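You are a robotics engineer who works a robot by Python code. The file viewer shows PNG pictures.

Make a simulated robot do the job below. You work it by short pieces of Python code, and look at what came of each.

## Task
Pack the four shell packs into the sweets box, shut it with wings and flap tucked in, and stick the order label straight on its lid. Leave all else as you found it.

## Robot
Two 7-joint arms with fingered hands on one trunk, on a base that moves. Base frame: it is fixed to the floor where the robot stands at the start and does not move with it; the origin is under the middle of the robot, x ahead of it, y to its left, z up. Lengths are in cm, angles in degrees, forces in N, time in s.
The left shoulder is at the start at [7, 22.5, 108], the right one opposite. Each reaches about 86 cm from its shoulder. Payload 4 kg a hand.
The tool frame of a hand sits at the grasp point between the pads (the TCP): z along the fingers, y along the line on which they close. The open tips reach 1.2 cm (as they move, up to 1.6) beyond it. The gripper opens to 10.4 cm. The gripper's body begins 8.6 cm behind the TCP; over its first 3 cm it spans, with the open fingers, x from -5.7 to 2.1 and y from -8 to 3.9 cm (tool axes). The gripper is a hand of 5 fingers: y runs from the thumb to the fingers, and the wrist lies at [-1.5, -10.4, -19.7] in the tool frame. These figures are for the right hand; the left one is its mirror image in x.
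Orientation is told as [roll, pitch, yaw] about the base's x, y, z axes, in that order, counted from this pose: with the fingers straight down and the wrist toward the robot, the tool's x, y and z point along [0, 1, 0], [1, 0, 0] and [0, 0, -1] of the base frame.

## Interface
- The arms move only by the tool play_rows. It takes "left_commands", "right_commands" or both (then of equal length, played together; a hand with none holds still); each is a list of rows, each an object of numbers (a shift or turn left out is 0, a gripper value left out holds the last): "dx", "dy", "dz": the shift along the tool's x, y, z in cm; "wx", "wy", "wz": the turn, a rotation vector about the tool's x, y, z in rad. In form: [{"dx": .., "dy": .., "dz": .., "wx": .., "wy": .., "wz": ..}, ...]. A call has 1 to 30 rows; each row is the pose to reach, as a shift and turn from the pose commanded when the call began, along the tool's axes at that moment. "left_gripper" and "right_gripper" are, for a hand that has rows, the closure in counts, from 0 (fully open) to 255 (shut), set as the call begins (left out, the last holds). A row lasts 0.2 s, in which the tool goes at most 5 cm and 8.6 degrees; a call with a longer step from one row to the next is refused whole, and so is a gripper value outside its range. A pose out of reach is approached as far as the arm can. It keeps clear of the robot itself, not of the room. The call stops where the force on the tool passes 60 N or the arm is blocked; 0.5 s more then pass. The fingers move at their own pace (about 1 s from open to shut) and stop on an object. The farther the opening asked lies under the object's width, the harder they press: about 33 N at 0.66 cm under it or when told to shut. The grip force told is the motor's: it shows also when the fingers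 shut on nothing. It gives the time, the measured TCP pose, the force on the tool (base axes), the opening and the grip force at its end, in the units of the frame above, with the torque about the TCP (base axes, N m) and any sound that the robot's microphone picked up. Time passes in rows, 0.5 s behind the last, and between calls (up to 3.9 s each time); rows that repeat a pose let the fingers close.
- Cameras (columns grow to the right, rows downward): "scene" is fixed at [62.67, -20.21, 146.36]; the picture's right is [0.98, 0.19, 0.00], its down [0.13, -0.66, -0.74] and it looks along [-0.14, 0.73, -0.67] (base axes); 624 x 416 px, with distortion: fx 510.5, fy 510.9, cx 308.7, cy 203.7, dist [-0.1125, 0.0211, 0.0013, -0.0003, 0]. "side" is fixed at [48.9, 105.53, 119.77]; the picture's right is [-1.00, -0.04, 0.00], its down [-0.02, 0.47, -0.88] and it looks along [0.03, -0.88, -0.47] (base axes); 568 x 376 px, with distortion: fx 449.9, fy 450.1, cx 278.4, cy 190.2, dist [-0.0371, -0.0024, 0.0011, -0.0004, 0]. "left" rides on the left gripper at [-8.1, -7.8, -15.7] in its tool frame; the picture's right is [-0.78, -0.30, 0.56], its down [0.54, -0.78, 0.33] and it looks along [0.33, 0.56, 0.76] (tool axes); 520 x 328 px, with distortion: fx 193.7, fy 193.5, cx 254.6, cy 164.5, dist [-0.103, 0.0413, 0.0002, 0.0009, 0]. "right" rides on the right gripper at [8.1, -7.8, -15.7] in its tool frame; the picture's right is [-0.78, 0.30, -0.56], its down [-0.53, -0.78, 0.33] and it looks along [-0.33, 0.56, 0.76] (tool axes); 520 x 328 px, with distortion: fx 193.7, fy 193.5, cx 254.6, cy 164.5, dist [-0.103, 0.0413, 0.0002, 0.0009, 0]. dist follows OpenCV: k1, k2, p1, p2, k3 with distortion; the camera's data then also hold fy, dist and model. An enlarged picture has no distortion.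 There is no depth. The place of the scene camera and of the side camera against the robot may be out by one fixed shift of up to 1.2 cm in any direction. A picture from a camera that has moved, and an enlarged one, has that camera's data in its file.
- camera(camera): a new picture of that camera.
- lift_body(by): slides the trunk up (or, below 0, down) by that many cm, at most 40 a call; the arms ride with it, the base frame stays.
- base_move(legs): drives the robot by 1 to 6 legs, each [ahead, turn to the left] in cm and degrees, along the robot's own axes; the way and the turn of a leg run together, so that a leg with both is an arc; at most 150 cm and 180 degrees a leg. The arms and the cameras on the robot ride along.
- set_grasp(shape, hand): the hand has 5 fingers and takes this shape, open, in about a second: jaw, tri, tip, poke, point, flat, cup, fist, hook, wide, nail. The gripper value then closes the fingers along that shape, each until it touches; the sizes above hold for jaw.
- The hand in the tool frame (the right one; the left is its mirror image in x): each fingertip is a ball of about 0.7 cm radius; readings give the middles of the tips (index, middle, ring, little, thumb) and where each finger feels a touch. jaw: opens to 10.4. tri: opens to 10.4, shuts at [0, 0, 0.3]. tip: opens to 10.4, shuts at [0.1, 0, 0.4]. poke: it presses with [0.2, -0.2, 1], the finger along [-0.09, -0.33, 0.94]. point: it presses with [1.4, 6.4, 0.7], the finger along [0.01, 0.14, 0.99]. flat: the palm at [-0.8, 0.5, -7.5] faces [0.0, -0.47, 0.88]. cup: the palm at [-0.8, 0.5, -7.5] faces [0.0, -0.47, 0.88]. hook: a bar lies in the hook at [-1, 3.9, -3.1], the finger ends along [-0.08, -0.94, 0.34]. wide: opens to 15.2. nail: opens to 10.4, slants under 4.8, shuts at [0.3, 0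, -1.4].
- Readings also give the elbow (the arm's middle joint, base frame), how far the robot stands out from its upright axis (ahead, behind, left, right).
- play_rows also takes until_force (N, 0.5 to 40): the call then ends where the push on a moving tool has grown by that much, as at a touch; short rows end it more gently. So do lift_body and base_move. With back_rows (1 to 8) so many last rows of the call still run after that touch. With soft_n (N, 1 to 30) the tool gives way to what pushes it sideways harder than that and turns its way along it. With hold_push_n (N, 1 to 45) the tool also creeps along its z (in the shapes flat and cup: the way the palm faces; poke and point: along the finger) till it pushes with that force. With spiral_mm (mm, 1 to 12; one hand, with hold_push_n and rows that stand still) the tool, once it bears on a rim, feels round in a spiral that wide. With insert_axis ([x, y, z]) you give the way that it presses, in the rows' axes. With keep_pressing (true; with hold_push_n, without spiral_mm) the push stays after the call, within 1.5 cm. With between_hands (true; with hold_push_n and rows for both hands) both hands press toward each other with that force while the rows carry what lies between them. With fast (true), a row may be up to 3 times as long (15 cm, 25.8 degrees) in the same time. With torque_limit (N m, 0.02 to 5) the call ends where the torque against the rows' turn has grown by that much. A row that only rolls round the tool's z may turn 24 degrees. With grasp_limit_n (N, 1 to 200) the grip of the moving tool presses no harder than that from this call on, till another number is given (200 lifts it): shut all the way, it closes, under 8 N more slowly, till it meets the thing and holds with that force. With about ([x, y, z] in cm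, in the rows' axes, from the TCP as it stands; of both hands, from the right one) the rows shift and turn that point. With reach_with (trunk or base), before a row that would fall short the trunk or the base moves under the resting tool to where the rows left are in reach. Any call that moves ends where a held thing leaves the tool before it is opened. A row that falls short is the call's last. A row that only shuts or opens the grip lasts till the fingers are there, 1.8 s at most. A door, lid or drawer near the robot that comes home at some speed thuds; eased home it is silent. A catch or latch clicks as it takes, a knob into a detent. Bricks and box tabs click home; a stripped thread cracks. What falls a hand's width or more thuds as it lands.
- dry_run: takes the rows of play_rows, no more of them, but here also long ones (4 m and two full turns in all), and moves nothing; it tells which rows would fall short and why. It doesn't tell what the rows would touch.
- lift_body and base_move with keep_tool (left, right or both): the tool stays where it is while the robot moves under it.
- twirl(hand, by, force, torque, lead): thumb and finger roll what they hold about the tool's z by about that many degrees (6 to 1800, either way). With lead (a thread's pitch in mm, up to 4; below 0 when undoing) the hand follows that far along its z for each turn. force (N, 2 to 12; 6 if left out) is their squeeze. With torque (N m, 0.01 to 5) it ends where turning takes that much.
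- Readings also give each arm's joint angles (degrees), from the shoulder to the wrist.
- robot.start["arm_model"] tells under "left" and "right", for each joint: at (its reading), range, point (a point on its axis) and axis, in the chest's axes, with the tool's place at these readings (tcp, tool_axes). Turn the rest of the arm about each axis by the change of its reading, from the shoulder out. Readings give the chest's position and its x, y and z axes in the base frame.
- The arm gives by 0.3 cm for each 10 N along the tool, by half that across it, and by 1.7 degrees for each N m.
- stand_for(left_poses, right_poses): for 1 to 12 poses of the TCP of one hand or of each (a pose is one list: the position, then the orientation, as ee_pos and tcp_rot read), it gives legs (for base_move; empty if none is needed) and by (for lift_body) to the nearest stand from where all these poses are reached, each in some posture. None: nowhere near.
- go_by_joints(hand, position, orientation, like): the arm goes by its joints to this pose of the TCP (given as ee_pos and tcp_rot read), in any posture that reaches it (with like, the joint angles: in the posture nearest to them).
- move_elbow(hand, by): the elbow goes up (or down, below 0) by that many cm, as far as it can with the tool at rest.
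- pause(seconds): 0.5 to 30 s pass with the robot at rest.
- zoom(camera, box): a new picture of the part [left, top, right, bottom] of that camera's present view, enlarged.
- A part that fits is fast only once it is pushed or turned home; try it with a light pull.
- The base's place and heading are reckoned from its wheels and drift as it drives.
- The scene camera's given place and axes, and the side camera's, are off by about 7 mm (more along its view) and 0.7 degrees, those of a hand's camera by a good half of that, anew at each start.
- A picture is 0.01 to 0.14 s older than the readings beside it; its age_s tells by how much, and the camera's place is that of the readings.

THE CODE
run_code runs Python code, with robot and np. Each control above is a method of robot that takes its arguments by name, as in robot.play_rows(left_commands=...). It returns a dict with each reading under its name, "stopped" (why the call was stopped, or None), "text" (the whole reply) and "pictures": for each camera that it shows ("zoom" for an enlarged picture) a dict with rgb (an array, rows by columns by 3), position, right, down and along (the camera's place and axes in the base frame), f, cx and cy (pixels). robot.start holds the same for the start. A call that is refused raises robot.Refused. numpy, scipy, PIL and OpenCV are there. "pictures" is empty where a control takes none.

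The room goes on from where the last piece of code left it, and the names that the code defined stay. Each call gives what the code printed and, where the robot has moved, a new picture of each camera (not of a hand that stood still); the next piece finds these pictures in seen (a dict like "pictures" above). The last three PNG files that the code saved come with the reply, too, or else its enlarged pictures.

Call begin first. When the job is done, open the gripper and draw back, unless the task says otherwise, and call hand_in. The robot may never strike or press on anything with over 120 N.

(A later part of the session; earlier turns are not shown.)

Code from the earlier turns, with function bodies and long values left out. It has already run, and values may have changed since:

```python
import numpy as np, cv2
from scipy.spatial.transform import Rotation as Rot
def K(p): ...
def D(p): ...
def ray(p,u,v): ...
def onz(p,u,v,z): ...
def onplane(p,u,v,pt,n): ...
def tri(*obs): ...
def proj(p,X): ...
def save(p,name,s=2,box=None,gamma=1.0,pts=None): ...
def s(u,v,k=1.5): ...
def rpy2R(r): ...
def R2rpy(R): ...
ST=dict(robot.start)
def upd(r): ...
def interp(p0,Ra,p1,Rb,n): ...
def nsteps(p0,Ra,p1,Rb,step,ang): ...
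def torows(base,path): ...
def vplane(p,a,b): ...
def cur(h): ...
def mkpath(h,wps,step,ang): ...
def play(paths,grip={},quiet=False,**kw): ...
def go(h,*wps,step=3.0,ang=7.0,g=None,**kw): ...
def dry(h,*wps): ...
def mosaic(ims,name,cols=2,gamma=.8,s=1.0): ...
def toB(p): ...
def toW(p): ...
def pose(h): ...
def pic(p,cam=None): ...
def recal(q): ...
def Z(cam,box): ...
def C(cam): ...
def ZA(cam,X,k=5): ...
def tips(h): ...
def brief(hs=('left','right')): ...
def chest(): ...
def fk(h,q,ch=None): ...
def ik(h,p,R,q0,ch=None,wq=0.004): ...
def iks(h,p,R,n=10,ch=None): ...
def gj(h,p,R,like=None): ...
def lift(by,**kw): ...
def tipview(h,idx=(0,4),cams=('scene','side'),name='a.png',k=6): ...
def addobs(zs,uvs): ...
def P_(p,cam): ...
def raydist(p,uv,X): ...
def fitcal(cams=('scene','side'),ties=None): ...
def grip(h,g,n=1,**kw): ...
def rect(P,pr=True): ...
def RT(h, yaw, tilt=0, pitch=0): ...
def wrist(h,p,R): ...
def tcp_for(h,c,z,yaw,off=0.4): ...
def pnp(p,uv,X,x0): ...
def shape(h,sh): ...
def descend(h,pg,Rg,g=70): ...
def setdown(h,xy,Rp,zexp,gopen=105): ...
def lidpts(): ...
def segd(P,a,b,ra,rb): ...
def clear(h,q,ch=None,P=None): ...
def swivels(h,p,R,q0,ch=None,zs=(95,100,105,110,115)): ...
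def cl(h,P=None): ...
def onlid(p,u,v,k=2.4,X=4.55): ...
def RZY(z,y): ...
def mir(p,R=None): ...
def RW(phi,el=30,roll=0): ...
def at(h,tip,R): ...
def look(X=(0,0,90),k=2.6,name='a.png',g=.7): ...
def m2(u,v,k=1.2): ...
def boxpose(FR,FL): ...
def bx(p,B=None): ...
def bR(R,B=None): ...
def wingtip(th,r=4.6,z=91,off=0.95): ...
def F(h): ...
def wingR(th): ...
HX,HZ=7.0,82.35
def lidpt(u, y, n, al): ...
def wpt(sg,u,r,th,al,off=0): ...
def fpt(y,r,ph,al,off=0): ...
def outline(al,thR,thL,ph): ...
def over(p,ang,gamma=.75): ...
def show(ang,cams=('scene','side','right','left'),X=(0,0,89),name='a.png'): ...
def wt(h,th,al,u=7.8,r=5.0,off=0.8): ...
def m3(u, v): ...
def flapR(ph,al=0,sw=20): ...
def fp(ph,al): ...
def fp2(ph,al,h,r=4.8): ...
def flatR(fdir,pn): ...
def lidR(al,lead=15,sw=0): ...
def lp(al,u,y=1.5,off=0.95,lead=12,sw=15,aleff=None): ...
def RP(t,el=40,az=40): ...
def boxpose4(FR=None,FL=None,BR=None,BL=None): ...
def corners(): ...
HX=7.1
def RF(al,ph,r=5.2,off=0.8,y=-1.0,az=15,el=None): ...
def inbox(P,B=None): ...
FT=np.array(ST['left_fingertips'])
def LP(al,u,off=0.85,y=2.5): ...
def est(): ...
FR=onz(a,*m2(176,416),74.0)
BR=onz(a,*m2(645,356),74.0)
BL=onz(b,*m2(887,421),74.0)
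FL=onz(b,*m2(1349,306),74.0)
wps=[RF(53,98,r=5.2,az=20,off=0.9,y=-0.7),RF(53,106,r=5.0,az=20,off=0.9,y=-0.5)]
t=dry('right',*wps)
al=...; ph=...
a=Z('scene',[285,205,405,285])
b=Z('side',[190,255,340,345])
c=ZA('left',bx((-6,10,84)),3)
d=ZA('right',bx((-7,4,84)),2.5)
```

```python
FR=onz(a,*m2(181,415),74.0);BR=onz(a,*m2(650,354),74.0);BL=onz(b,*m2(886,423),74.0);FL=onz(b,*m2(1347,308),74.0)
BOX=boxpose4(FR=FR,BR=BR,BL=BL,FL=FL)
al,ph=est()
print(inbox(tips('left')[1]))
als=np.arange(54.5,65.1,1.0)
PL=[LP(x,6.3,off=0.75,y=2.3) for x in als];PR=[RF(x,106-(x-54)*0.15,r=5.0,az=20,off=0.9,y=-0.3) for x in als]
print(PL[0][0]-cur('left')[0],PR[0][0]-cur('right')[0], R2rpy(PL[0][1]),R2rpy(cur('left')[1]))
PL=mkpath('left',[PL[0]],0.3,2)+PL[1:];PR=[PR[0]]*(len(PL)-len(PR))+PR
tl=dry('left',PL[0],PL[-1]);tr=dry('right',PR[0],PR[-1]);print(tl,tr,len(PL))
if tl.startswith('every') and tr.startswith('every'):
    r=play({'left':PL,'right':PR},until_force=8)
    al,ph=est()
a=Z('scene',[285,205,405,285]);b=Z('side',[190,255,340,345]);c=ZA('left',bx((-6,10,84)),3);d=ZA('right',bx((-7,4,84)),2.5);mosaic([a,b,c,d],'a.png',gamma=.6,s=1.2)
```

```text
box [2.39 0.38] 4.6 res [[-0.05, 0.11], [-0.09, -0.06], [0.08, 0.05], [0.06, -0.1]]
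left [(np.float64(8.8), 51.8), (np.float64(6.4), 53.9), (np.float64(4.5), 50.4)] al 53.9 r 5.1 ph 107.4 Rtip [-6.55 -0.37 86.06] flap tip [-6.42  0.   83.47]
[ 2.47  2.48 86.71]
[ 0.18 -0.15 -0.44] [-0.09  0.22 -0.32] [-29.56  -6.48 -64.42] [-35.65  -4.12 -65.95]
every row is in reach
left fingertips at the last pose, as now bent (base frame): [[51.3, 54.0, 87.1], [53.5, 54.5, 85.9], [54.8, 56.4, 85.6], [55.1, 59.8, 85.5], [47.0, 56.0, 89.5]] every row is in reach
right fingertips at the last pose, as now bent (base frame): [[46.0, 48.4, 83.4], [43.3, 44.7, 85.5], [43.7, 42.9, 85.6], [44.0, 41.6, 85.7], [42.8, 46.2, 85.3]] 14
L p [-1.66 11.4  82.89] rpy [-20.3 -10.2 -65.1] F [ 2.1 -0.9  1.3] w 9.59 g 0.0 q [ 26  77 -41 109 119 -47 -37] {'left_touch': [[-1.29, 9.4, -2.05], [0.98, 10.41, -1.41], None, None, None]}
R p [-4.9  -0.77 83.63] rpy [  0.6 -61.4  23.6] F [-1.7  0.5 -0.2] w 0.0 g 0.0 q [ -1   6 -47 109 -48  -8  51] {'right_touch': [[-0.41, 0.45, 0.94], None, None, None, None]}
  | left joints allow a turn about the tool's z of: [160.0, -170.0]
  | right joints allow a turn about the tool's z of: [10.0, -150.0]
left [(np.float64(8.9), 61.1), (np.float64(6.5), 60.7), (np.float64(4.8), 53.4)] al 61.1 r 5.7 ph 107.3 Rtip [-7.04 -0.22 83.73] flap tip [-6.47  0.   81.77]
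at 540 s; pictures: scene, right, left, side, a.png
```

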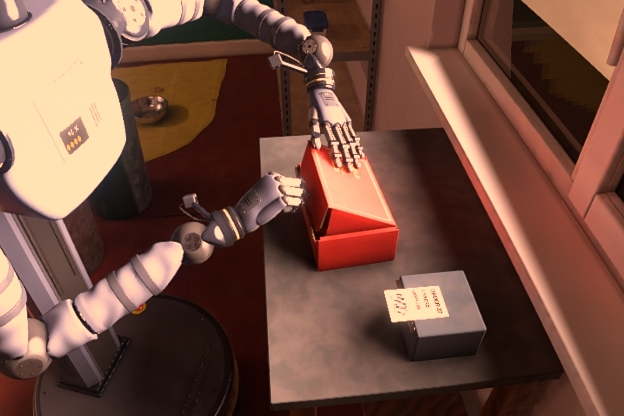

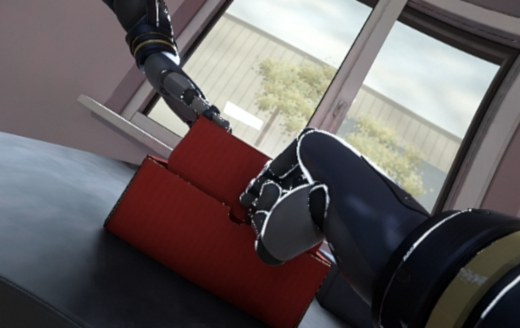

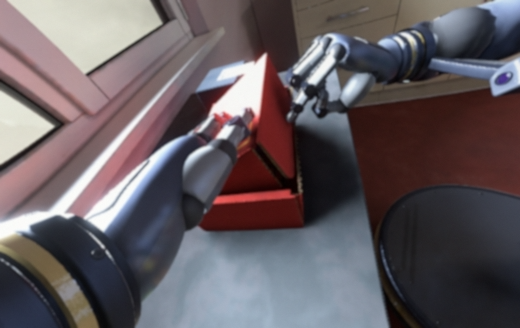

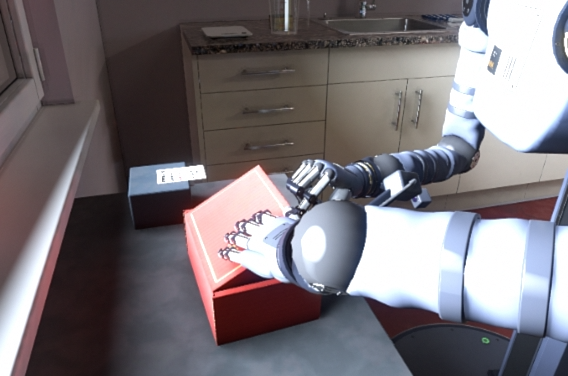

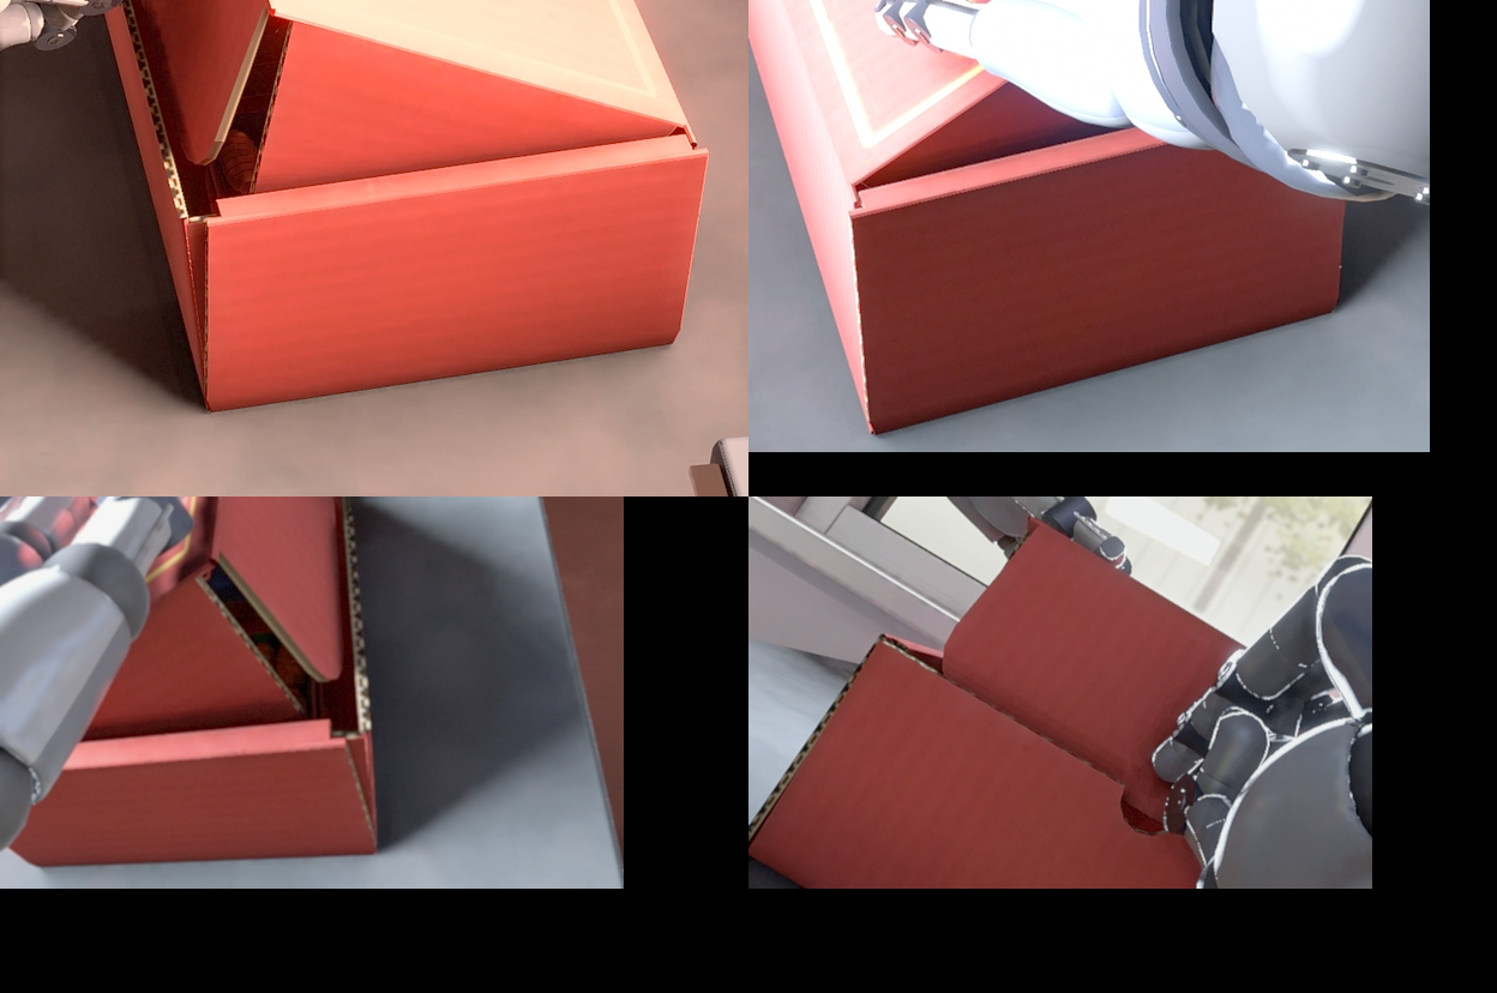

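```python
FR=onz(a,*m2(209,412),74.0);BR=onz(a,*m2(674,343),74.0);BL=onz(b,*m2(873,434),74.0);FL=onz(b,*m2(1334,311),74.0)
BOX=boxpose4(FR=FR,BR=BR,BL=BL,FL=FL)
al,ph=est()
print(inbox(tips('left')[1]))
def hingerot(P,da,B=None):
    # pose P turned about the lid's hinge by da (degrees toward shut)
    h=bx([HX,0,HZ],B);ax=bx([0,-1,0],B)-bx([0,0,0],B);Q=Rot.from_rotvec(ax*np.radians(da)).as_matrix()
    return (h+Q@(P[0]-h),Q@P[1])
P0=cur('left')
PL=[hingerot(P0,d) for d in np.arange(1,8.1,1)]
print(inbox(PL[-1][0]+PL[-1][1]@FT[1]))
tl=dry('left',PL[-1]);print(tl)
if tl.startswith('every'):
    r=play({'left':PL},until_force=9);brief(['right'])
    al,ph=est()
a=Z('scene',[285,205,405,285]);b=Z('side',[190,255,340,345]);c=ZA('left',bx((-6,10,84)),3);d=ZA('right',bx((-7,4,84)),2.5);mosaic([a,b,c,d],'a.png',gamma=.6,s=1.2)
```

```text
box [3.02 0.56] 5.8 res [[-0.06, 0.08], [-0.08, -0.07], [0.06, 0.07], [0.08, -0.09]]
left [(np.float64(9.4), 62.8), (np.float64(7.0), 63.1), (np.float64(5.2), 57.1)] al 63.1 r 5.5 ph 99.9 Rtip [-7.68 -0.2  83.73] flap tip [-7.37  0.   81.52]
[ 1.29  2.21 86.19]
[ 0.86  2.15 85.27]
every row is in reach
left fingertips at the last pose, as now bent (base frame): [[50.8, 53.8, 86.0], [53.2, 54.3, 85.2], [54.4, 56.3, 85.0], [54.7, 59.7, 85.2], [46.1, 55.7, 87.8]]
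L p [-1.64 11.48 81.21] rpy [-12.5 -13.  -66.7] F [0.6 0.7 2.2] w 0.0 g 0.0 q [ 22  80 -42 112 116 -37 -42] {'left_touch': [[-1.14, 9.35, -1.93], None, None, None, None]}
  | left joints allow a turn about the tool's z of: [160.0, -10.0]
R p [-4.9  -0.74 83.62] rpy [  0.6 -61.4  23.7] F [-0.4  0.3  0.2] w 0.0 g 0.1 q [ -1   7 -47 109 -48  -8  51] {}
  | left joints allow a turn about the tool's z of: [160.0, -10.0]
left [(np.float64(9.3), 72.4), (np.float64(7.0), 71.7), (np.float64(5.1), 66.7)] al 72.4 r 3.7 ph 90.5 Rtip [-8.03 -0.12 83.34] flap tip [-8.23  0.   79.45]
at 543 s; pictures: scene, left, side, a.png
```

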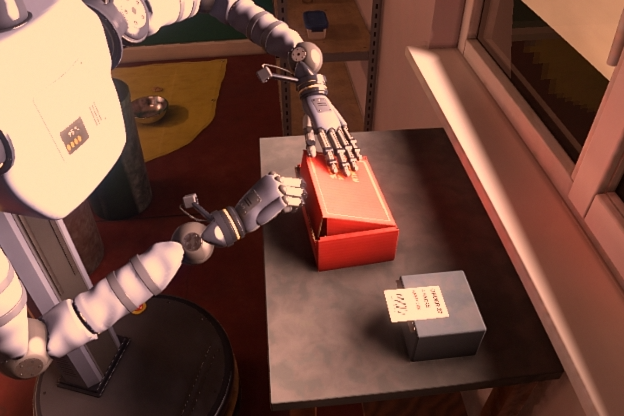

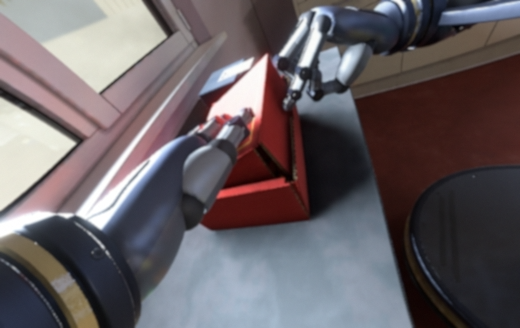

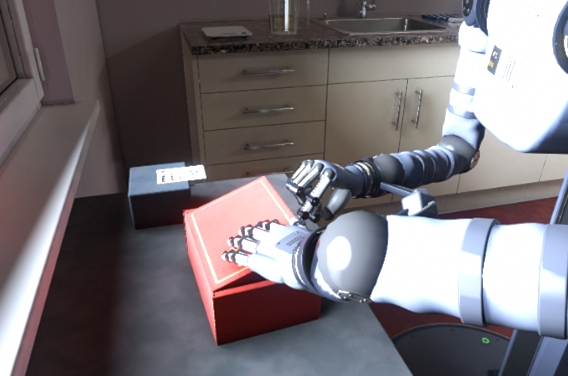

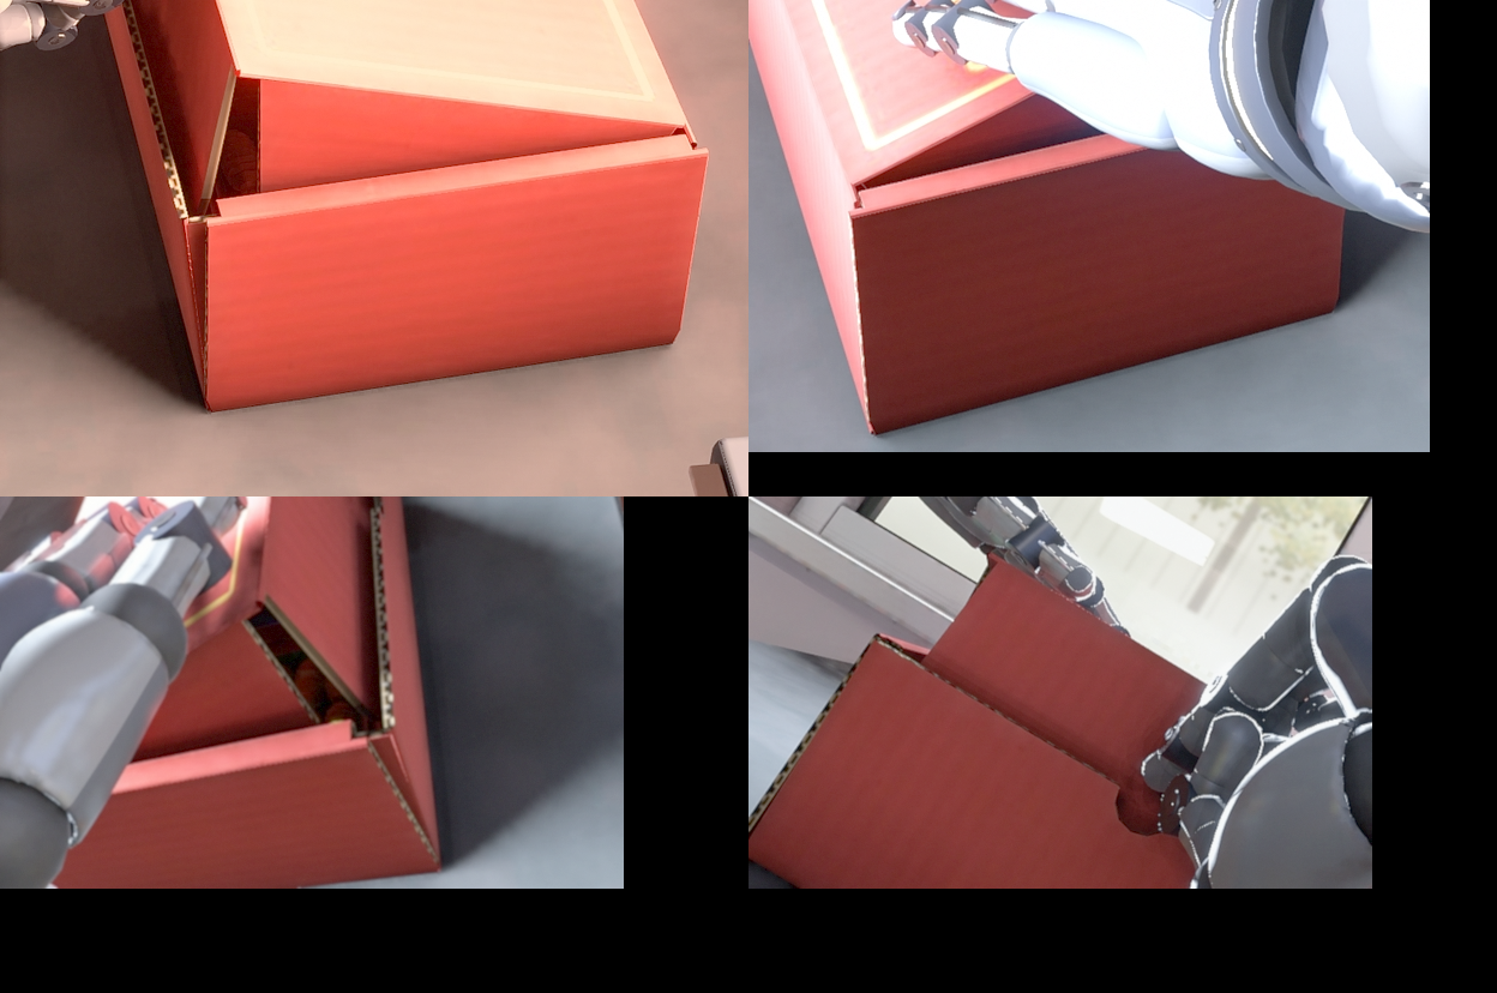

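```python
p,R=cur('right')
w=(p+[-3.0,-0.5,1.0],R)
t=dry('right',w);print(t)
if t.startswith('every'): go('right',w,step=1.0)
CAML=np.array([-8.1,-7.8,-15.7]);WRL=np.array([1.5,-10.4,-19.7])
P0=cur('left')
for d in (0,9,18):
    p,R=hingerot(P0,d);print(d,'cam',(p+R@CAML).round(1),'wrist',(p+R@WRL).round(1),'tips',np.array([inbox(p+R@t) for t in FT]).round(1).tolist())
print(dry('left',hingerot(P0,9),hingerot(P0,18)))
```

```text
every row is in reach
right fingertips at the last pose, as now bent (base frame): [[43.1, 47.2, 84.4], [40.6, 43.4, 86.5], [41.0, 41.6, 86.6], [41.3, 40.3, 86.7], [40.0, 44.9, 86.3]]
R p [-8.07 -1.27 84.63] rpy [  0.6 -61.4  23.7] F [-1.   1.1  0.8] w 0.0 g 0.1 q [ -4  10 -48 115 -48 -10  50] {}
  | right joints allow a turn about the tool's z of: [20.0, -150.0]
0 cam [-10.3  20.1  96.3] wrist [-2.  26.8 97.5] tips [[-1.4, 2.7, 86.1], [0.9, 2.2, 85.3], [2.8, 3.6, 85.2], [4.4, 6.6, 85.3], [-5.0, 6.2, 88.1]]
9 cam [-12.2  19.9  93.3] wrist [-4.3 26.6 95.9] tips [[-1.9, 2.7, 84.7], [0.5, 2.2, 84.3], [2.4, 3.6, 84.5], [3.9, 6.6, 84.8], [-5.8, 6.2, 86.1]]
18 cam [-13.7  19.7  90. ] wrist [-6.2 26.4 93.9] tips [[-2.1, 2.7, 83.3], [0.3, 2.2, 83.2], [2.1, 3.6, 83.8], [3.6, 6.6, 84.3], [-6.2, 6.2, 84.1]]
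every row is in reach
left fingertips at the last pose, as now bent (base frame): [[50.1, 53.5, 83.0], [52.5, 54.0, 83.2], [53.8, 56.0, 83.5], [54.0, 59.4, 84.2], [45.1, 55.3, 83.8]]
at 544 s; pictures: scene, right, left, side
```

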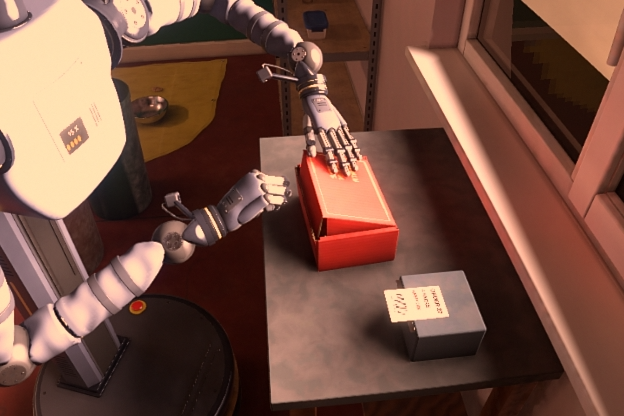

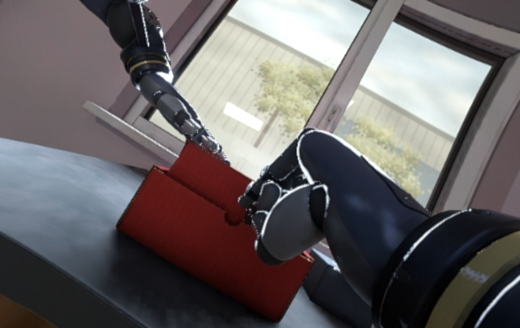

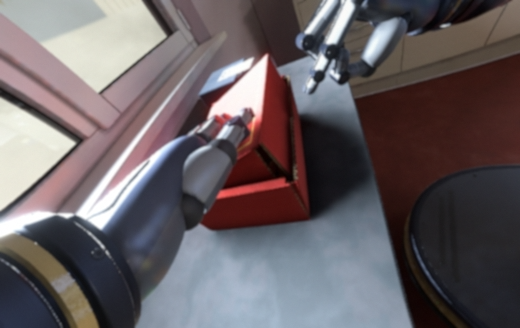

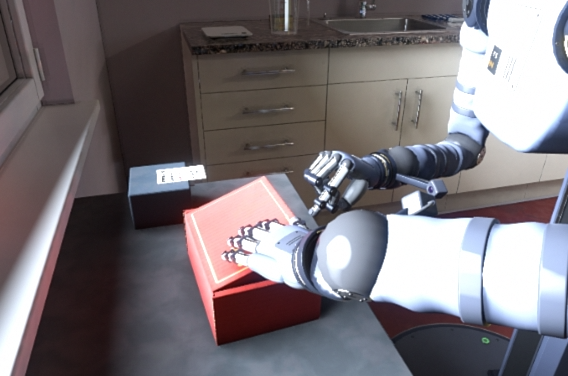

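```python
PL=[hingerot(P0,d) for d in np.arange(1,17.1,1)]
r=play({'left':PL},until_force=8)
al,ph=est()
a=Z('scene',[285,195,415,285]);b=Z('side',[190,245,340,345]);c=ZA('left',bx((-6,10,84)),2.5);d=ZA('right',bx((-7,4,82)),2.0);mosaic([a,b,c,d],'a.png',gamma=.6,s=1.2)
```

```text
L p [-0.73 11.55 78.15] rpy [  4.4 -17.3 -71.4] F [-0.3 -0.4  2.2] w 9.63 g 0.0 q [ 15  81 -44 117 105 -18 -49] {'left_touch': [[-1.23, 9.4, -1.87], [0.95, 10.41, -1.27], None, None, None]}
  | left joints allow a turn about the tool's z of: [180.0, 0.0]
left [(np.float64(9.2), 89.5), (np.float64(6.8), 90.0), (np.float64(5.0), 84.0)] al 90.0 r 4.8 ph -14.3 Rtip [-11.07  -0.36  84.45] flap tip [-13.87   0.    84.18]
at 548 s; pictures: scene, left, side, a.png
```

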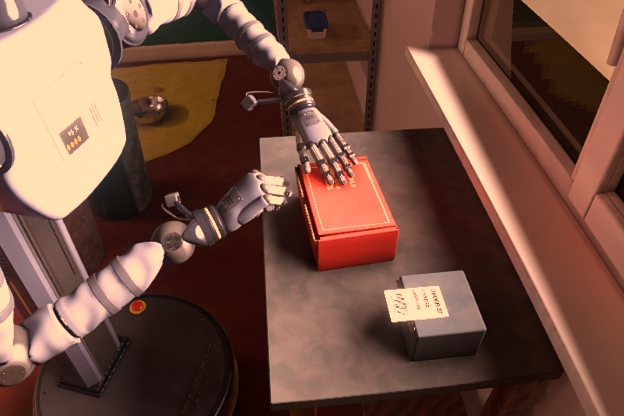

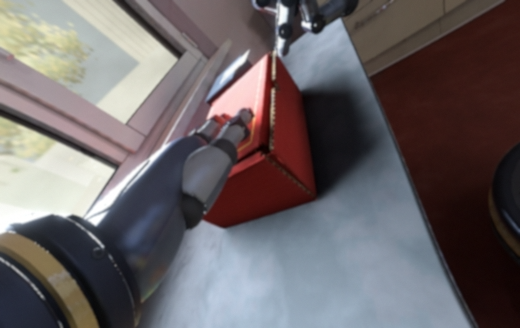

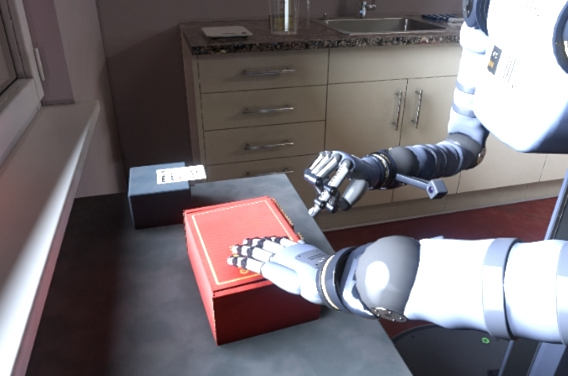

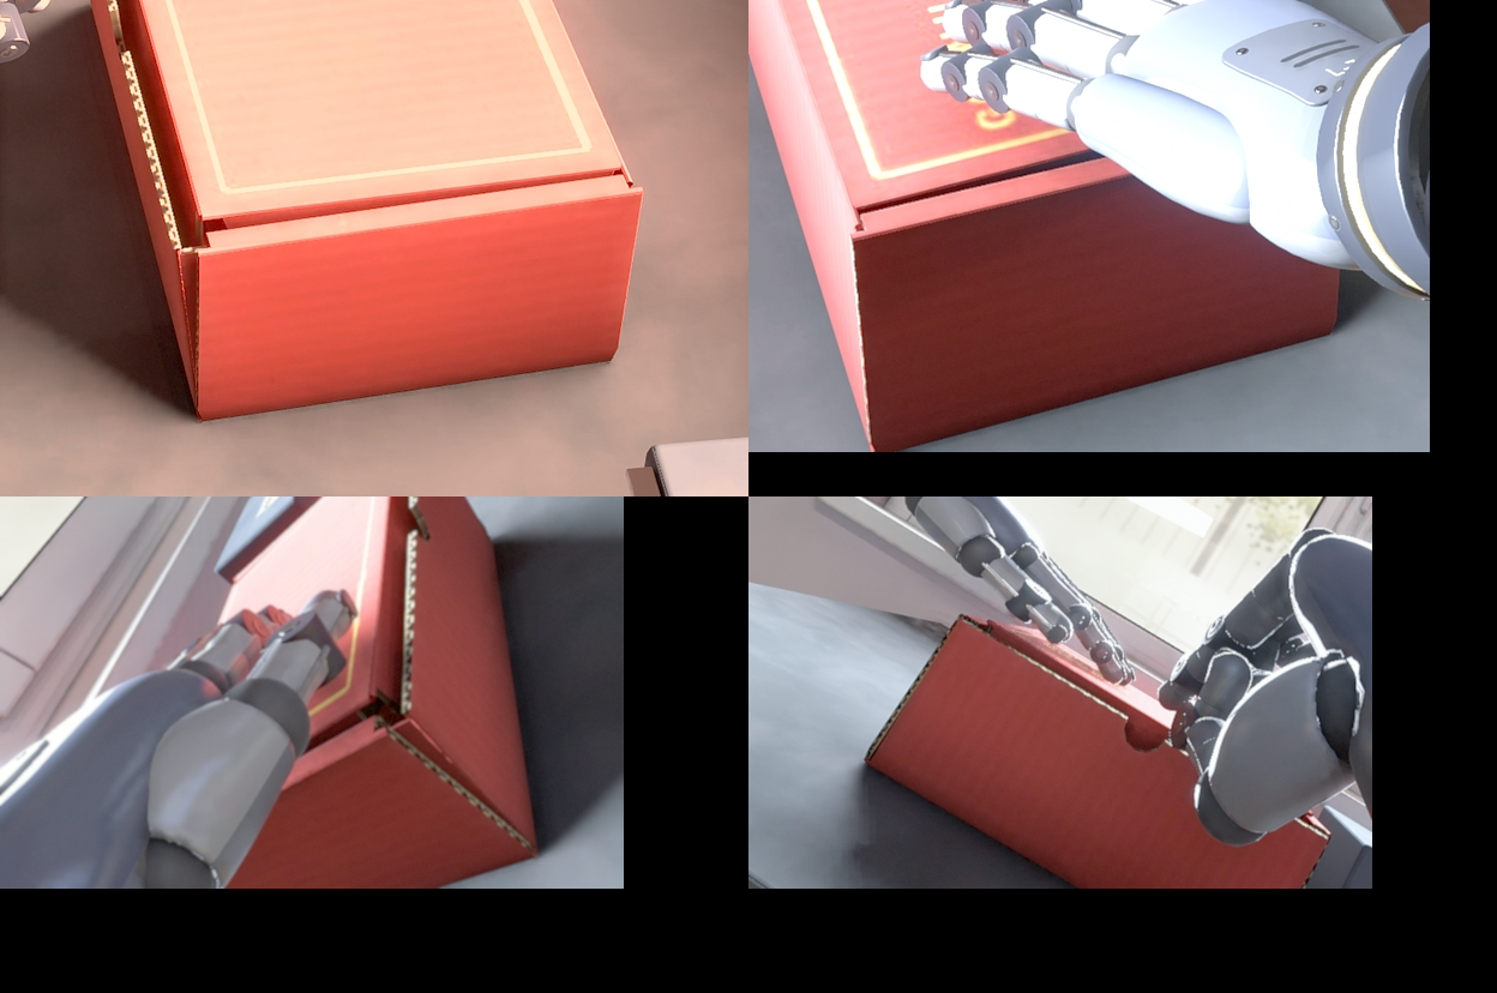

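```python
p,R=cur('left')
r=go('left',(p+[0,0,-1.4],R),step=0.12,until_force=6)
al,ph=est();print(tips('left'))
a=Z('scene',[285,195,415,285]);b=Z('side',[190,245,340,345]);c=ZA('left',bx((-6,10,84)),2.5);d=ZA('right',bx((-7,4,82)),2.0);mosaic([a,b,c,d],'a.png',gamma=.6,s=1.2)
```

```text
L p [-0.92 11.29 77.44] rpy [  4.5 -18.5 -71. ] F [-0.9 -0.7  4.6] w 0.0 g 0.1 q [ 13  80 -44 116 108 -17 -52] {'left_touch': [[-1.16, 9.31, -1.82], [1.04, 10.42, -1.39], None, None, None]}
STOPPED stopped in row 12 (left hand): the force on the tool changed by as much as was asked; the commanded pose now lies on the row's line, as far along as the tool got
  | left joints allow a turn about the tool's z of: [180.0, 0.0]
  | stopped in row 12 (left hand): the force on the tool changed by as much as was asked; the commanded pose now lies on the row's line, as far along as the tool got
left [(np.float64(9.3), 94.0), (np.float64(7.0), 93.7), (np.float64(5.1), 90.1)] al 94.0 r 5.4 ph -28.6 Rtip [-11.09  -0.34  84.46] flap tip [-13.4    0.    84.47]
[[ 0.52  3.01 82.5 ]
 [ 2.94  2.67 82.7 ]
 [ 4.73  4.29 83.14]
 [ 5.89  7.46 83.62]
 [-3.83  6.07 83.48]]
at 550 s; pictures: scene, left, side, a.png
```

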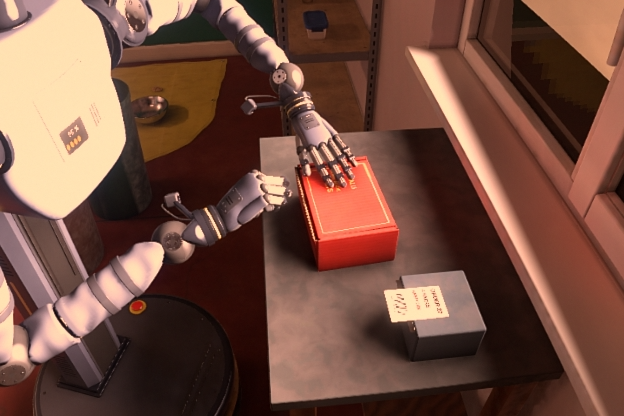

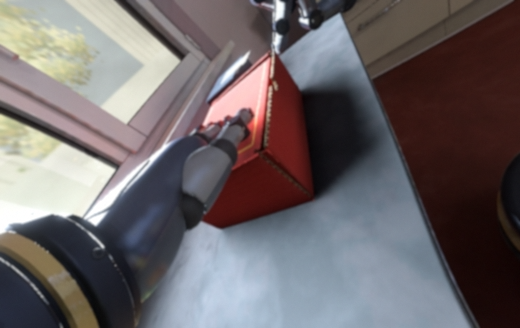

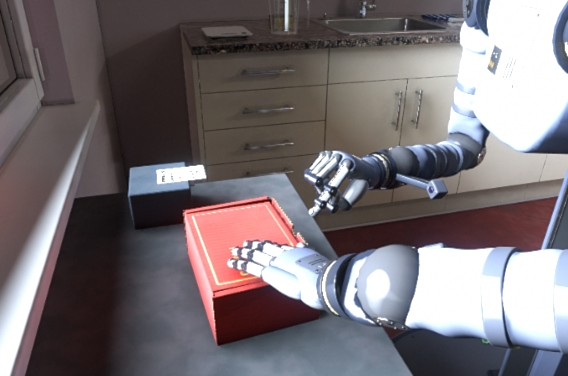

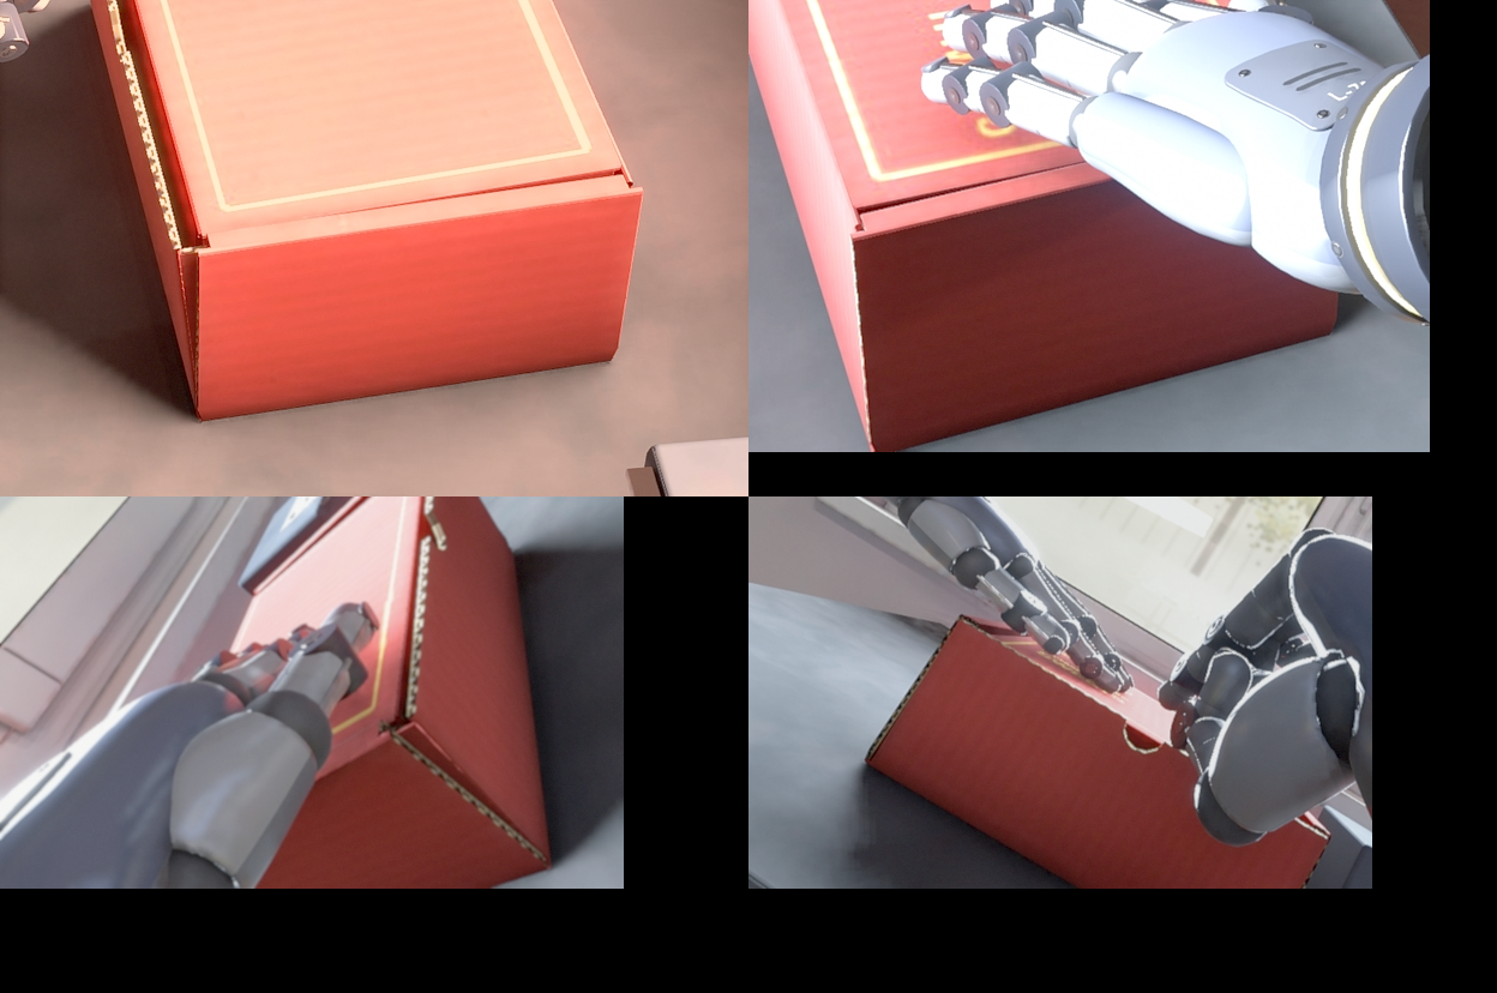

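```python
p,R=cur('left')
r=go('left',(p+[0,0,-0.6],R),step=0.1,until_force=4)
Rp=RP(0,36,20)
w0=at('right',bx((-11,-2.5,82)),Rp);w1=at('right',bx((-9.6,-2.8,80.6)),Rp);w2=at('right',bx((-7.7,-2.8,80.6)),Rp)
t=dry('right',w0,w1,w2);print(t)
if t.startswith('every'):
    go('right',w0,w1,step=1.0,until_force=4)
    if not ST['stopped']:
        go('right',w2,step=0.1,until_force=5)
        print(inbox(tips('right')[0]));brief(['left'])
a=Z('scene',[285,195,415,285]);b=Z('side',[190,245,340,345]);c=ZA('left',bx((-6,10,84)),2.5);d=ZA('right',bx((-7,4,82)),2.0);mosaic([a,b,c,d],'a.png',gamma=.6,s=1.2)
```

```text
L p [-0.92 11.25 77.44] rpy [  4.8 -18.7 -71.2] F [0.1 0.5 5.7] w 0.0 g 0.1 q [ 13  80 -44 116 108 -16 -53] {'left_touch': [[-1.16, 9.4, -1.84], [1.14, 10.29, -1.41], None, None, None]}
STOPPED stopped in row 5 (left hand): the force on the tool changed by as much as was asked; the commanded pose now lies on the row's line, as far along as the tool got
  | left joints allow a turn about the tool's z of: [180.0, 0.0]
  | stopped in row 5 (left hand): the force on the tool changed by as much as was asked; the commanded pose now lies on the row's line, as far along as the tool got
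every row is in reach
right fingertips at the last pose, as now bent (base frame): [[47.1, 46.3, 80.5], [44.7, 42.5, 83.1], [45.2, 40.8, 83.3], [45.5, 39.5, 83.5], [44.1, 44.0, 82.8]]
R p [-6.28 -3.6  80.56] rpy [  0.5 -53.6  25. ] F [ 0.2 -0.5  0.4] w 0.0 g 0.0 q [  4  17 -53 112 -38 -16  51] {}
  | right joints allow a turn about the tool's z of: [30.0, -150.0]
R p [-4.68 -3.44 80.58] rpy [  0.5 -53.6  25. ] F [-3.3 -0.2 -1.1] w 0.0 g 0.1 q [  8  16 -53 110 -36 -16  51] {'right_touch': [[-0.26, -0.16, 0.93], None, None, None, None]}
  | right joints allow a turn about the tool's z of: [30.0, -150.0]
[-8.07 -2.86 80.35]
L p [-0.75 11.36 77.62] rpy [  4.9 -18.2 -70.9] F [2.3 0.4 6. ] w 0.0 g 0.1 q [ 13  81 -44 116 106 -16 -51] {'left_touch': [[-1.22, 9.4, -1.81], [1.1, 10.43, -1.37], None, None, None]}
  | right joints allow a turn about the tool's z of: [30.0, -150.0]
at 559 s; pictures: scene, right, side, a.png
```

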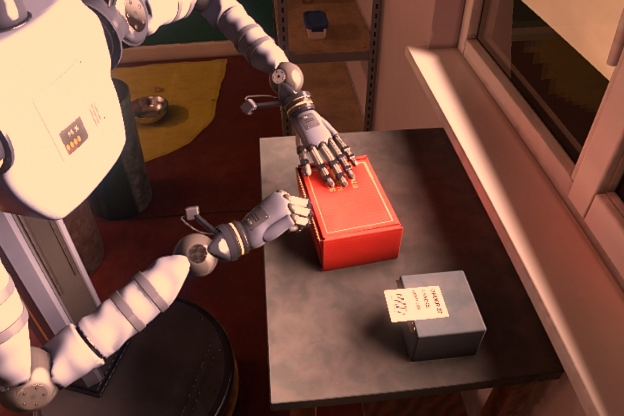

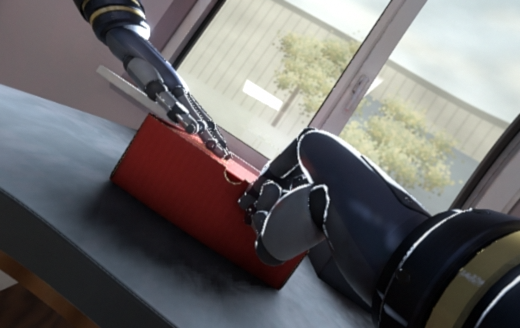

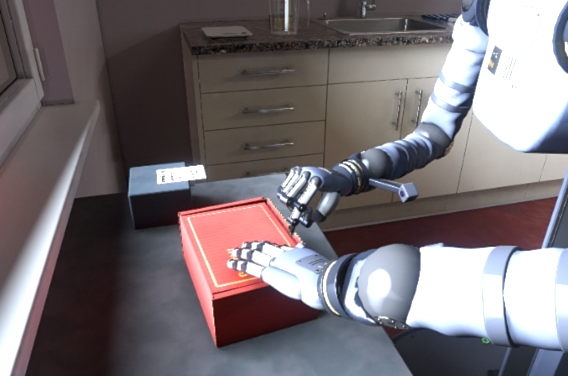

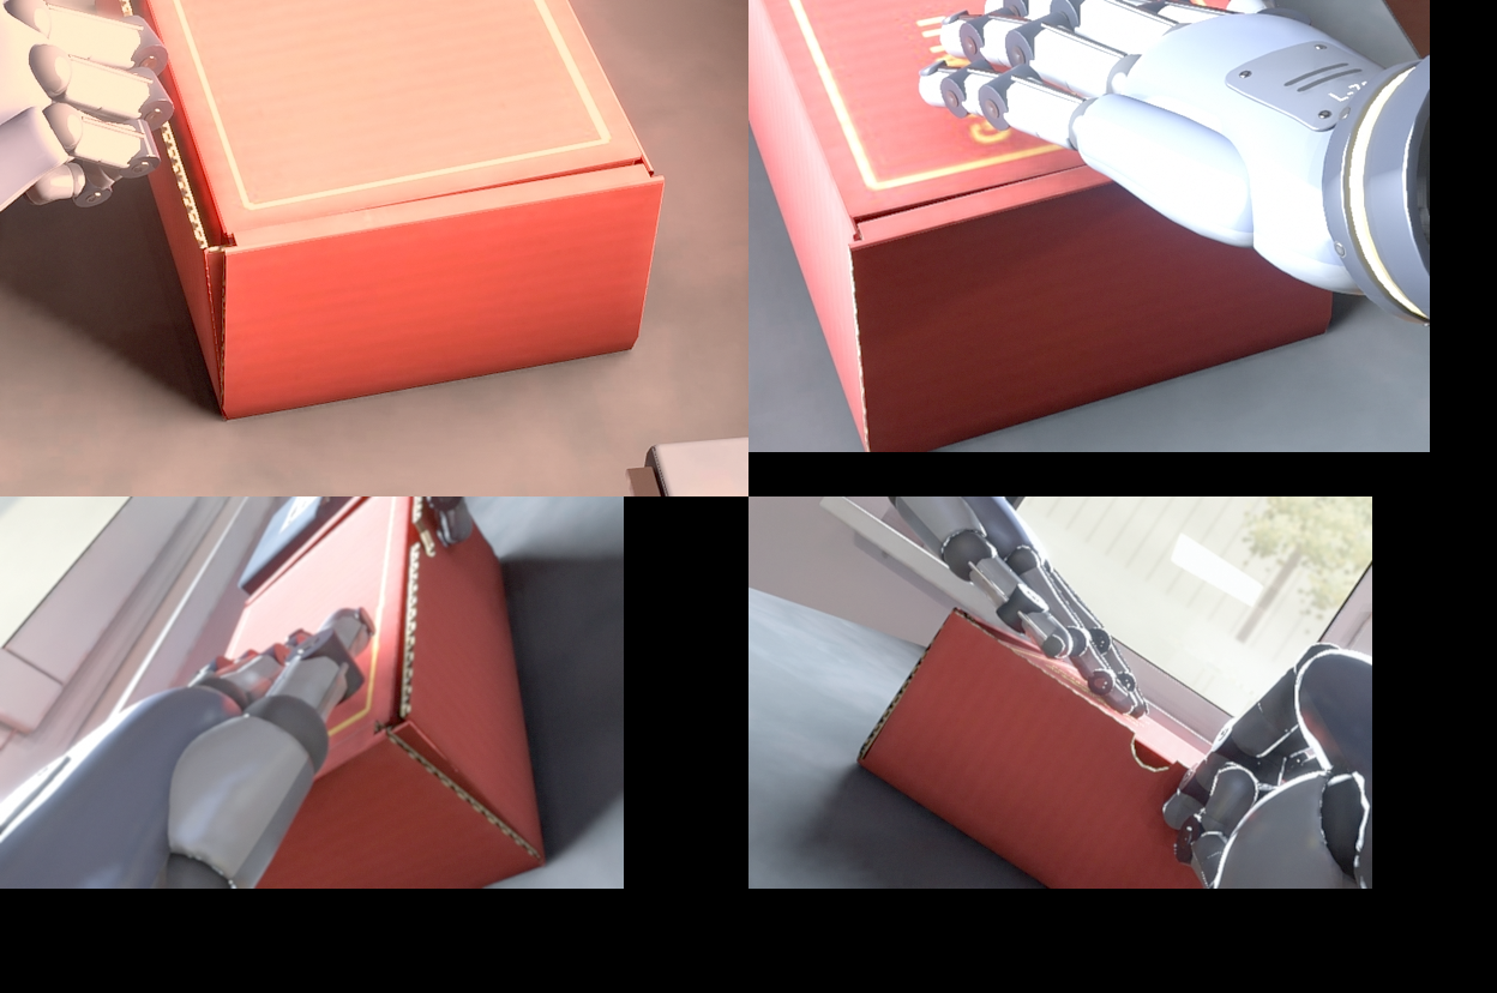

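```python
p,R=cur('right');go('right',(p+[-1.8,-0.2,0.2],R),step=0.6)
p,R=cur('left');PLID=(p.copy(),R.copy())
go('left',(p+[0,0,0.9],R),step=0.15)
go('left',(p+[0,0,1.8],R),step=0.2)
print(tips('left'))
a=Z('scene',[285,195,415,285]);b=Z('side',[180,245,340,355]);c=ZA('left',bx((-6,10,84)),2.5);d=ZA('right',bx((-7,4,82)),2.0);mosaic([a,b,c,d],'a.png',gamma=.6,s=1.2)
```

```text
R p [-6.51 -3.63 80.92] rpy [  0.6 -53.7  25. ] F [0.2 0.1 0.5] w 0.0 g 0.1 q [  5  17 -53 112 -37 -17  50] {}
  | right joints allow a turn about the tool's z of: [30.0, -150.0]
L p [-0.75 11.68 78.04] rpy [  4.6 -17.3 -71.2] F [-0.   0.2 -0.2] w 9.61 g 0.1 q [ 15  81 -44 117 105 -18 -48] {'left_touch': [None, [0.98, 10.23, -1.12], None, None, None]}
  | left joints allow a turn about the tool's z of: [180.0, 0.0]
L p [-0.84 11.53 78.97] rpy [  4.4 -17.2 -71.3] F [ 0.1 -0.1 -0.2] w 9.61 g 0.0 q [ 15  82 -44 118 104 -19 -47] {}
  | left joints allow a turn about the tool's z of: [180.0, 0.0]
[[ 0.42  3.12 84.05]
 [ 2.98  2.76 84.02]
 [ 4.89  4.45 84.39]
 [ 6.    7.53 85.01]
 [-3.73  6.2  84.93]]
at 564 s; pictures: scene, right, left, side, a.png
```

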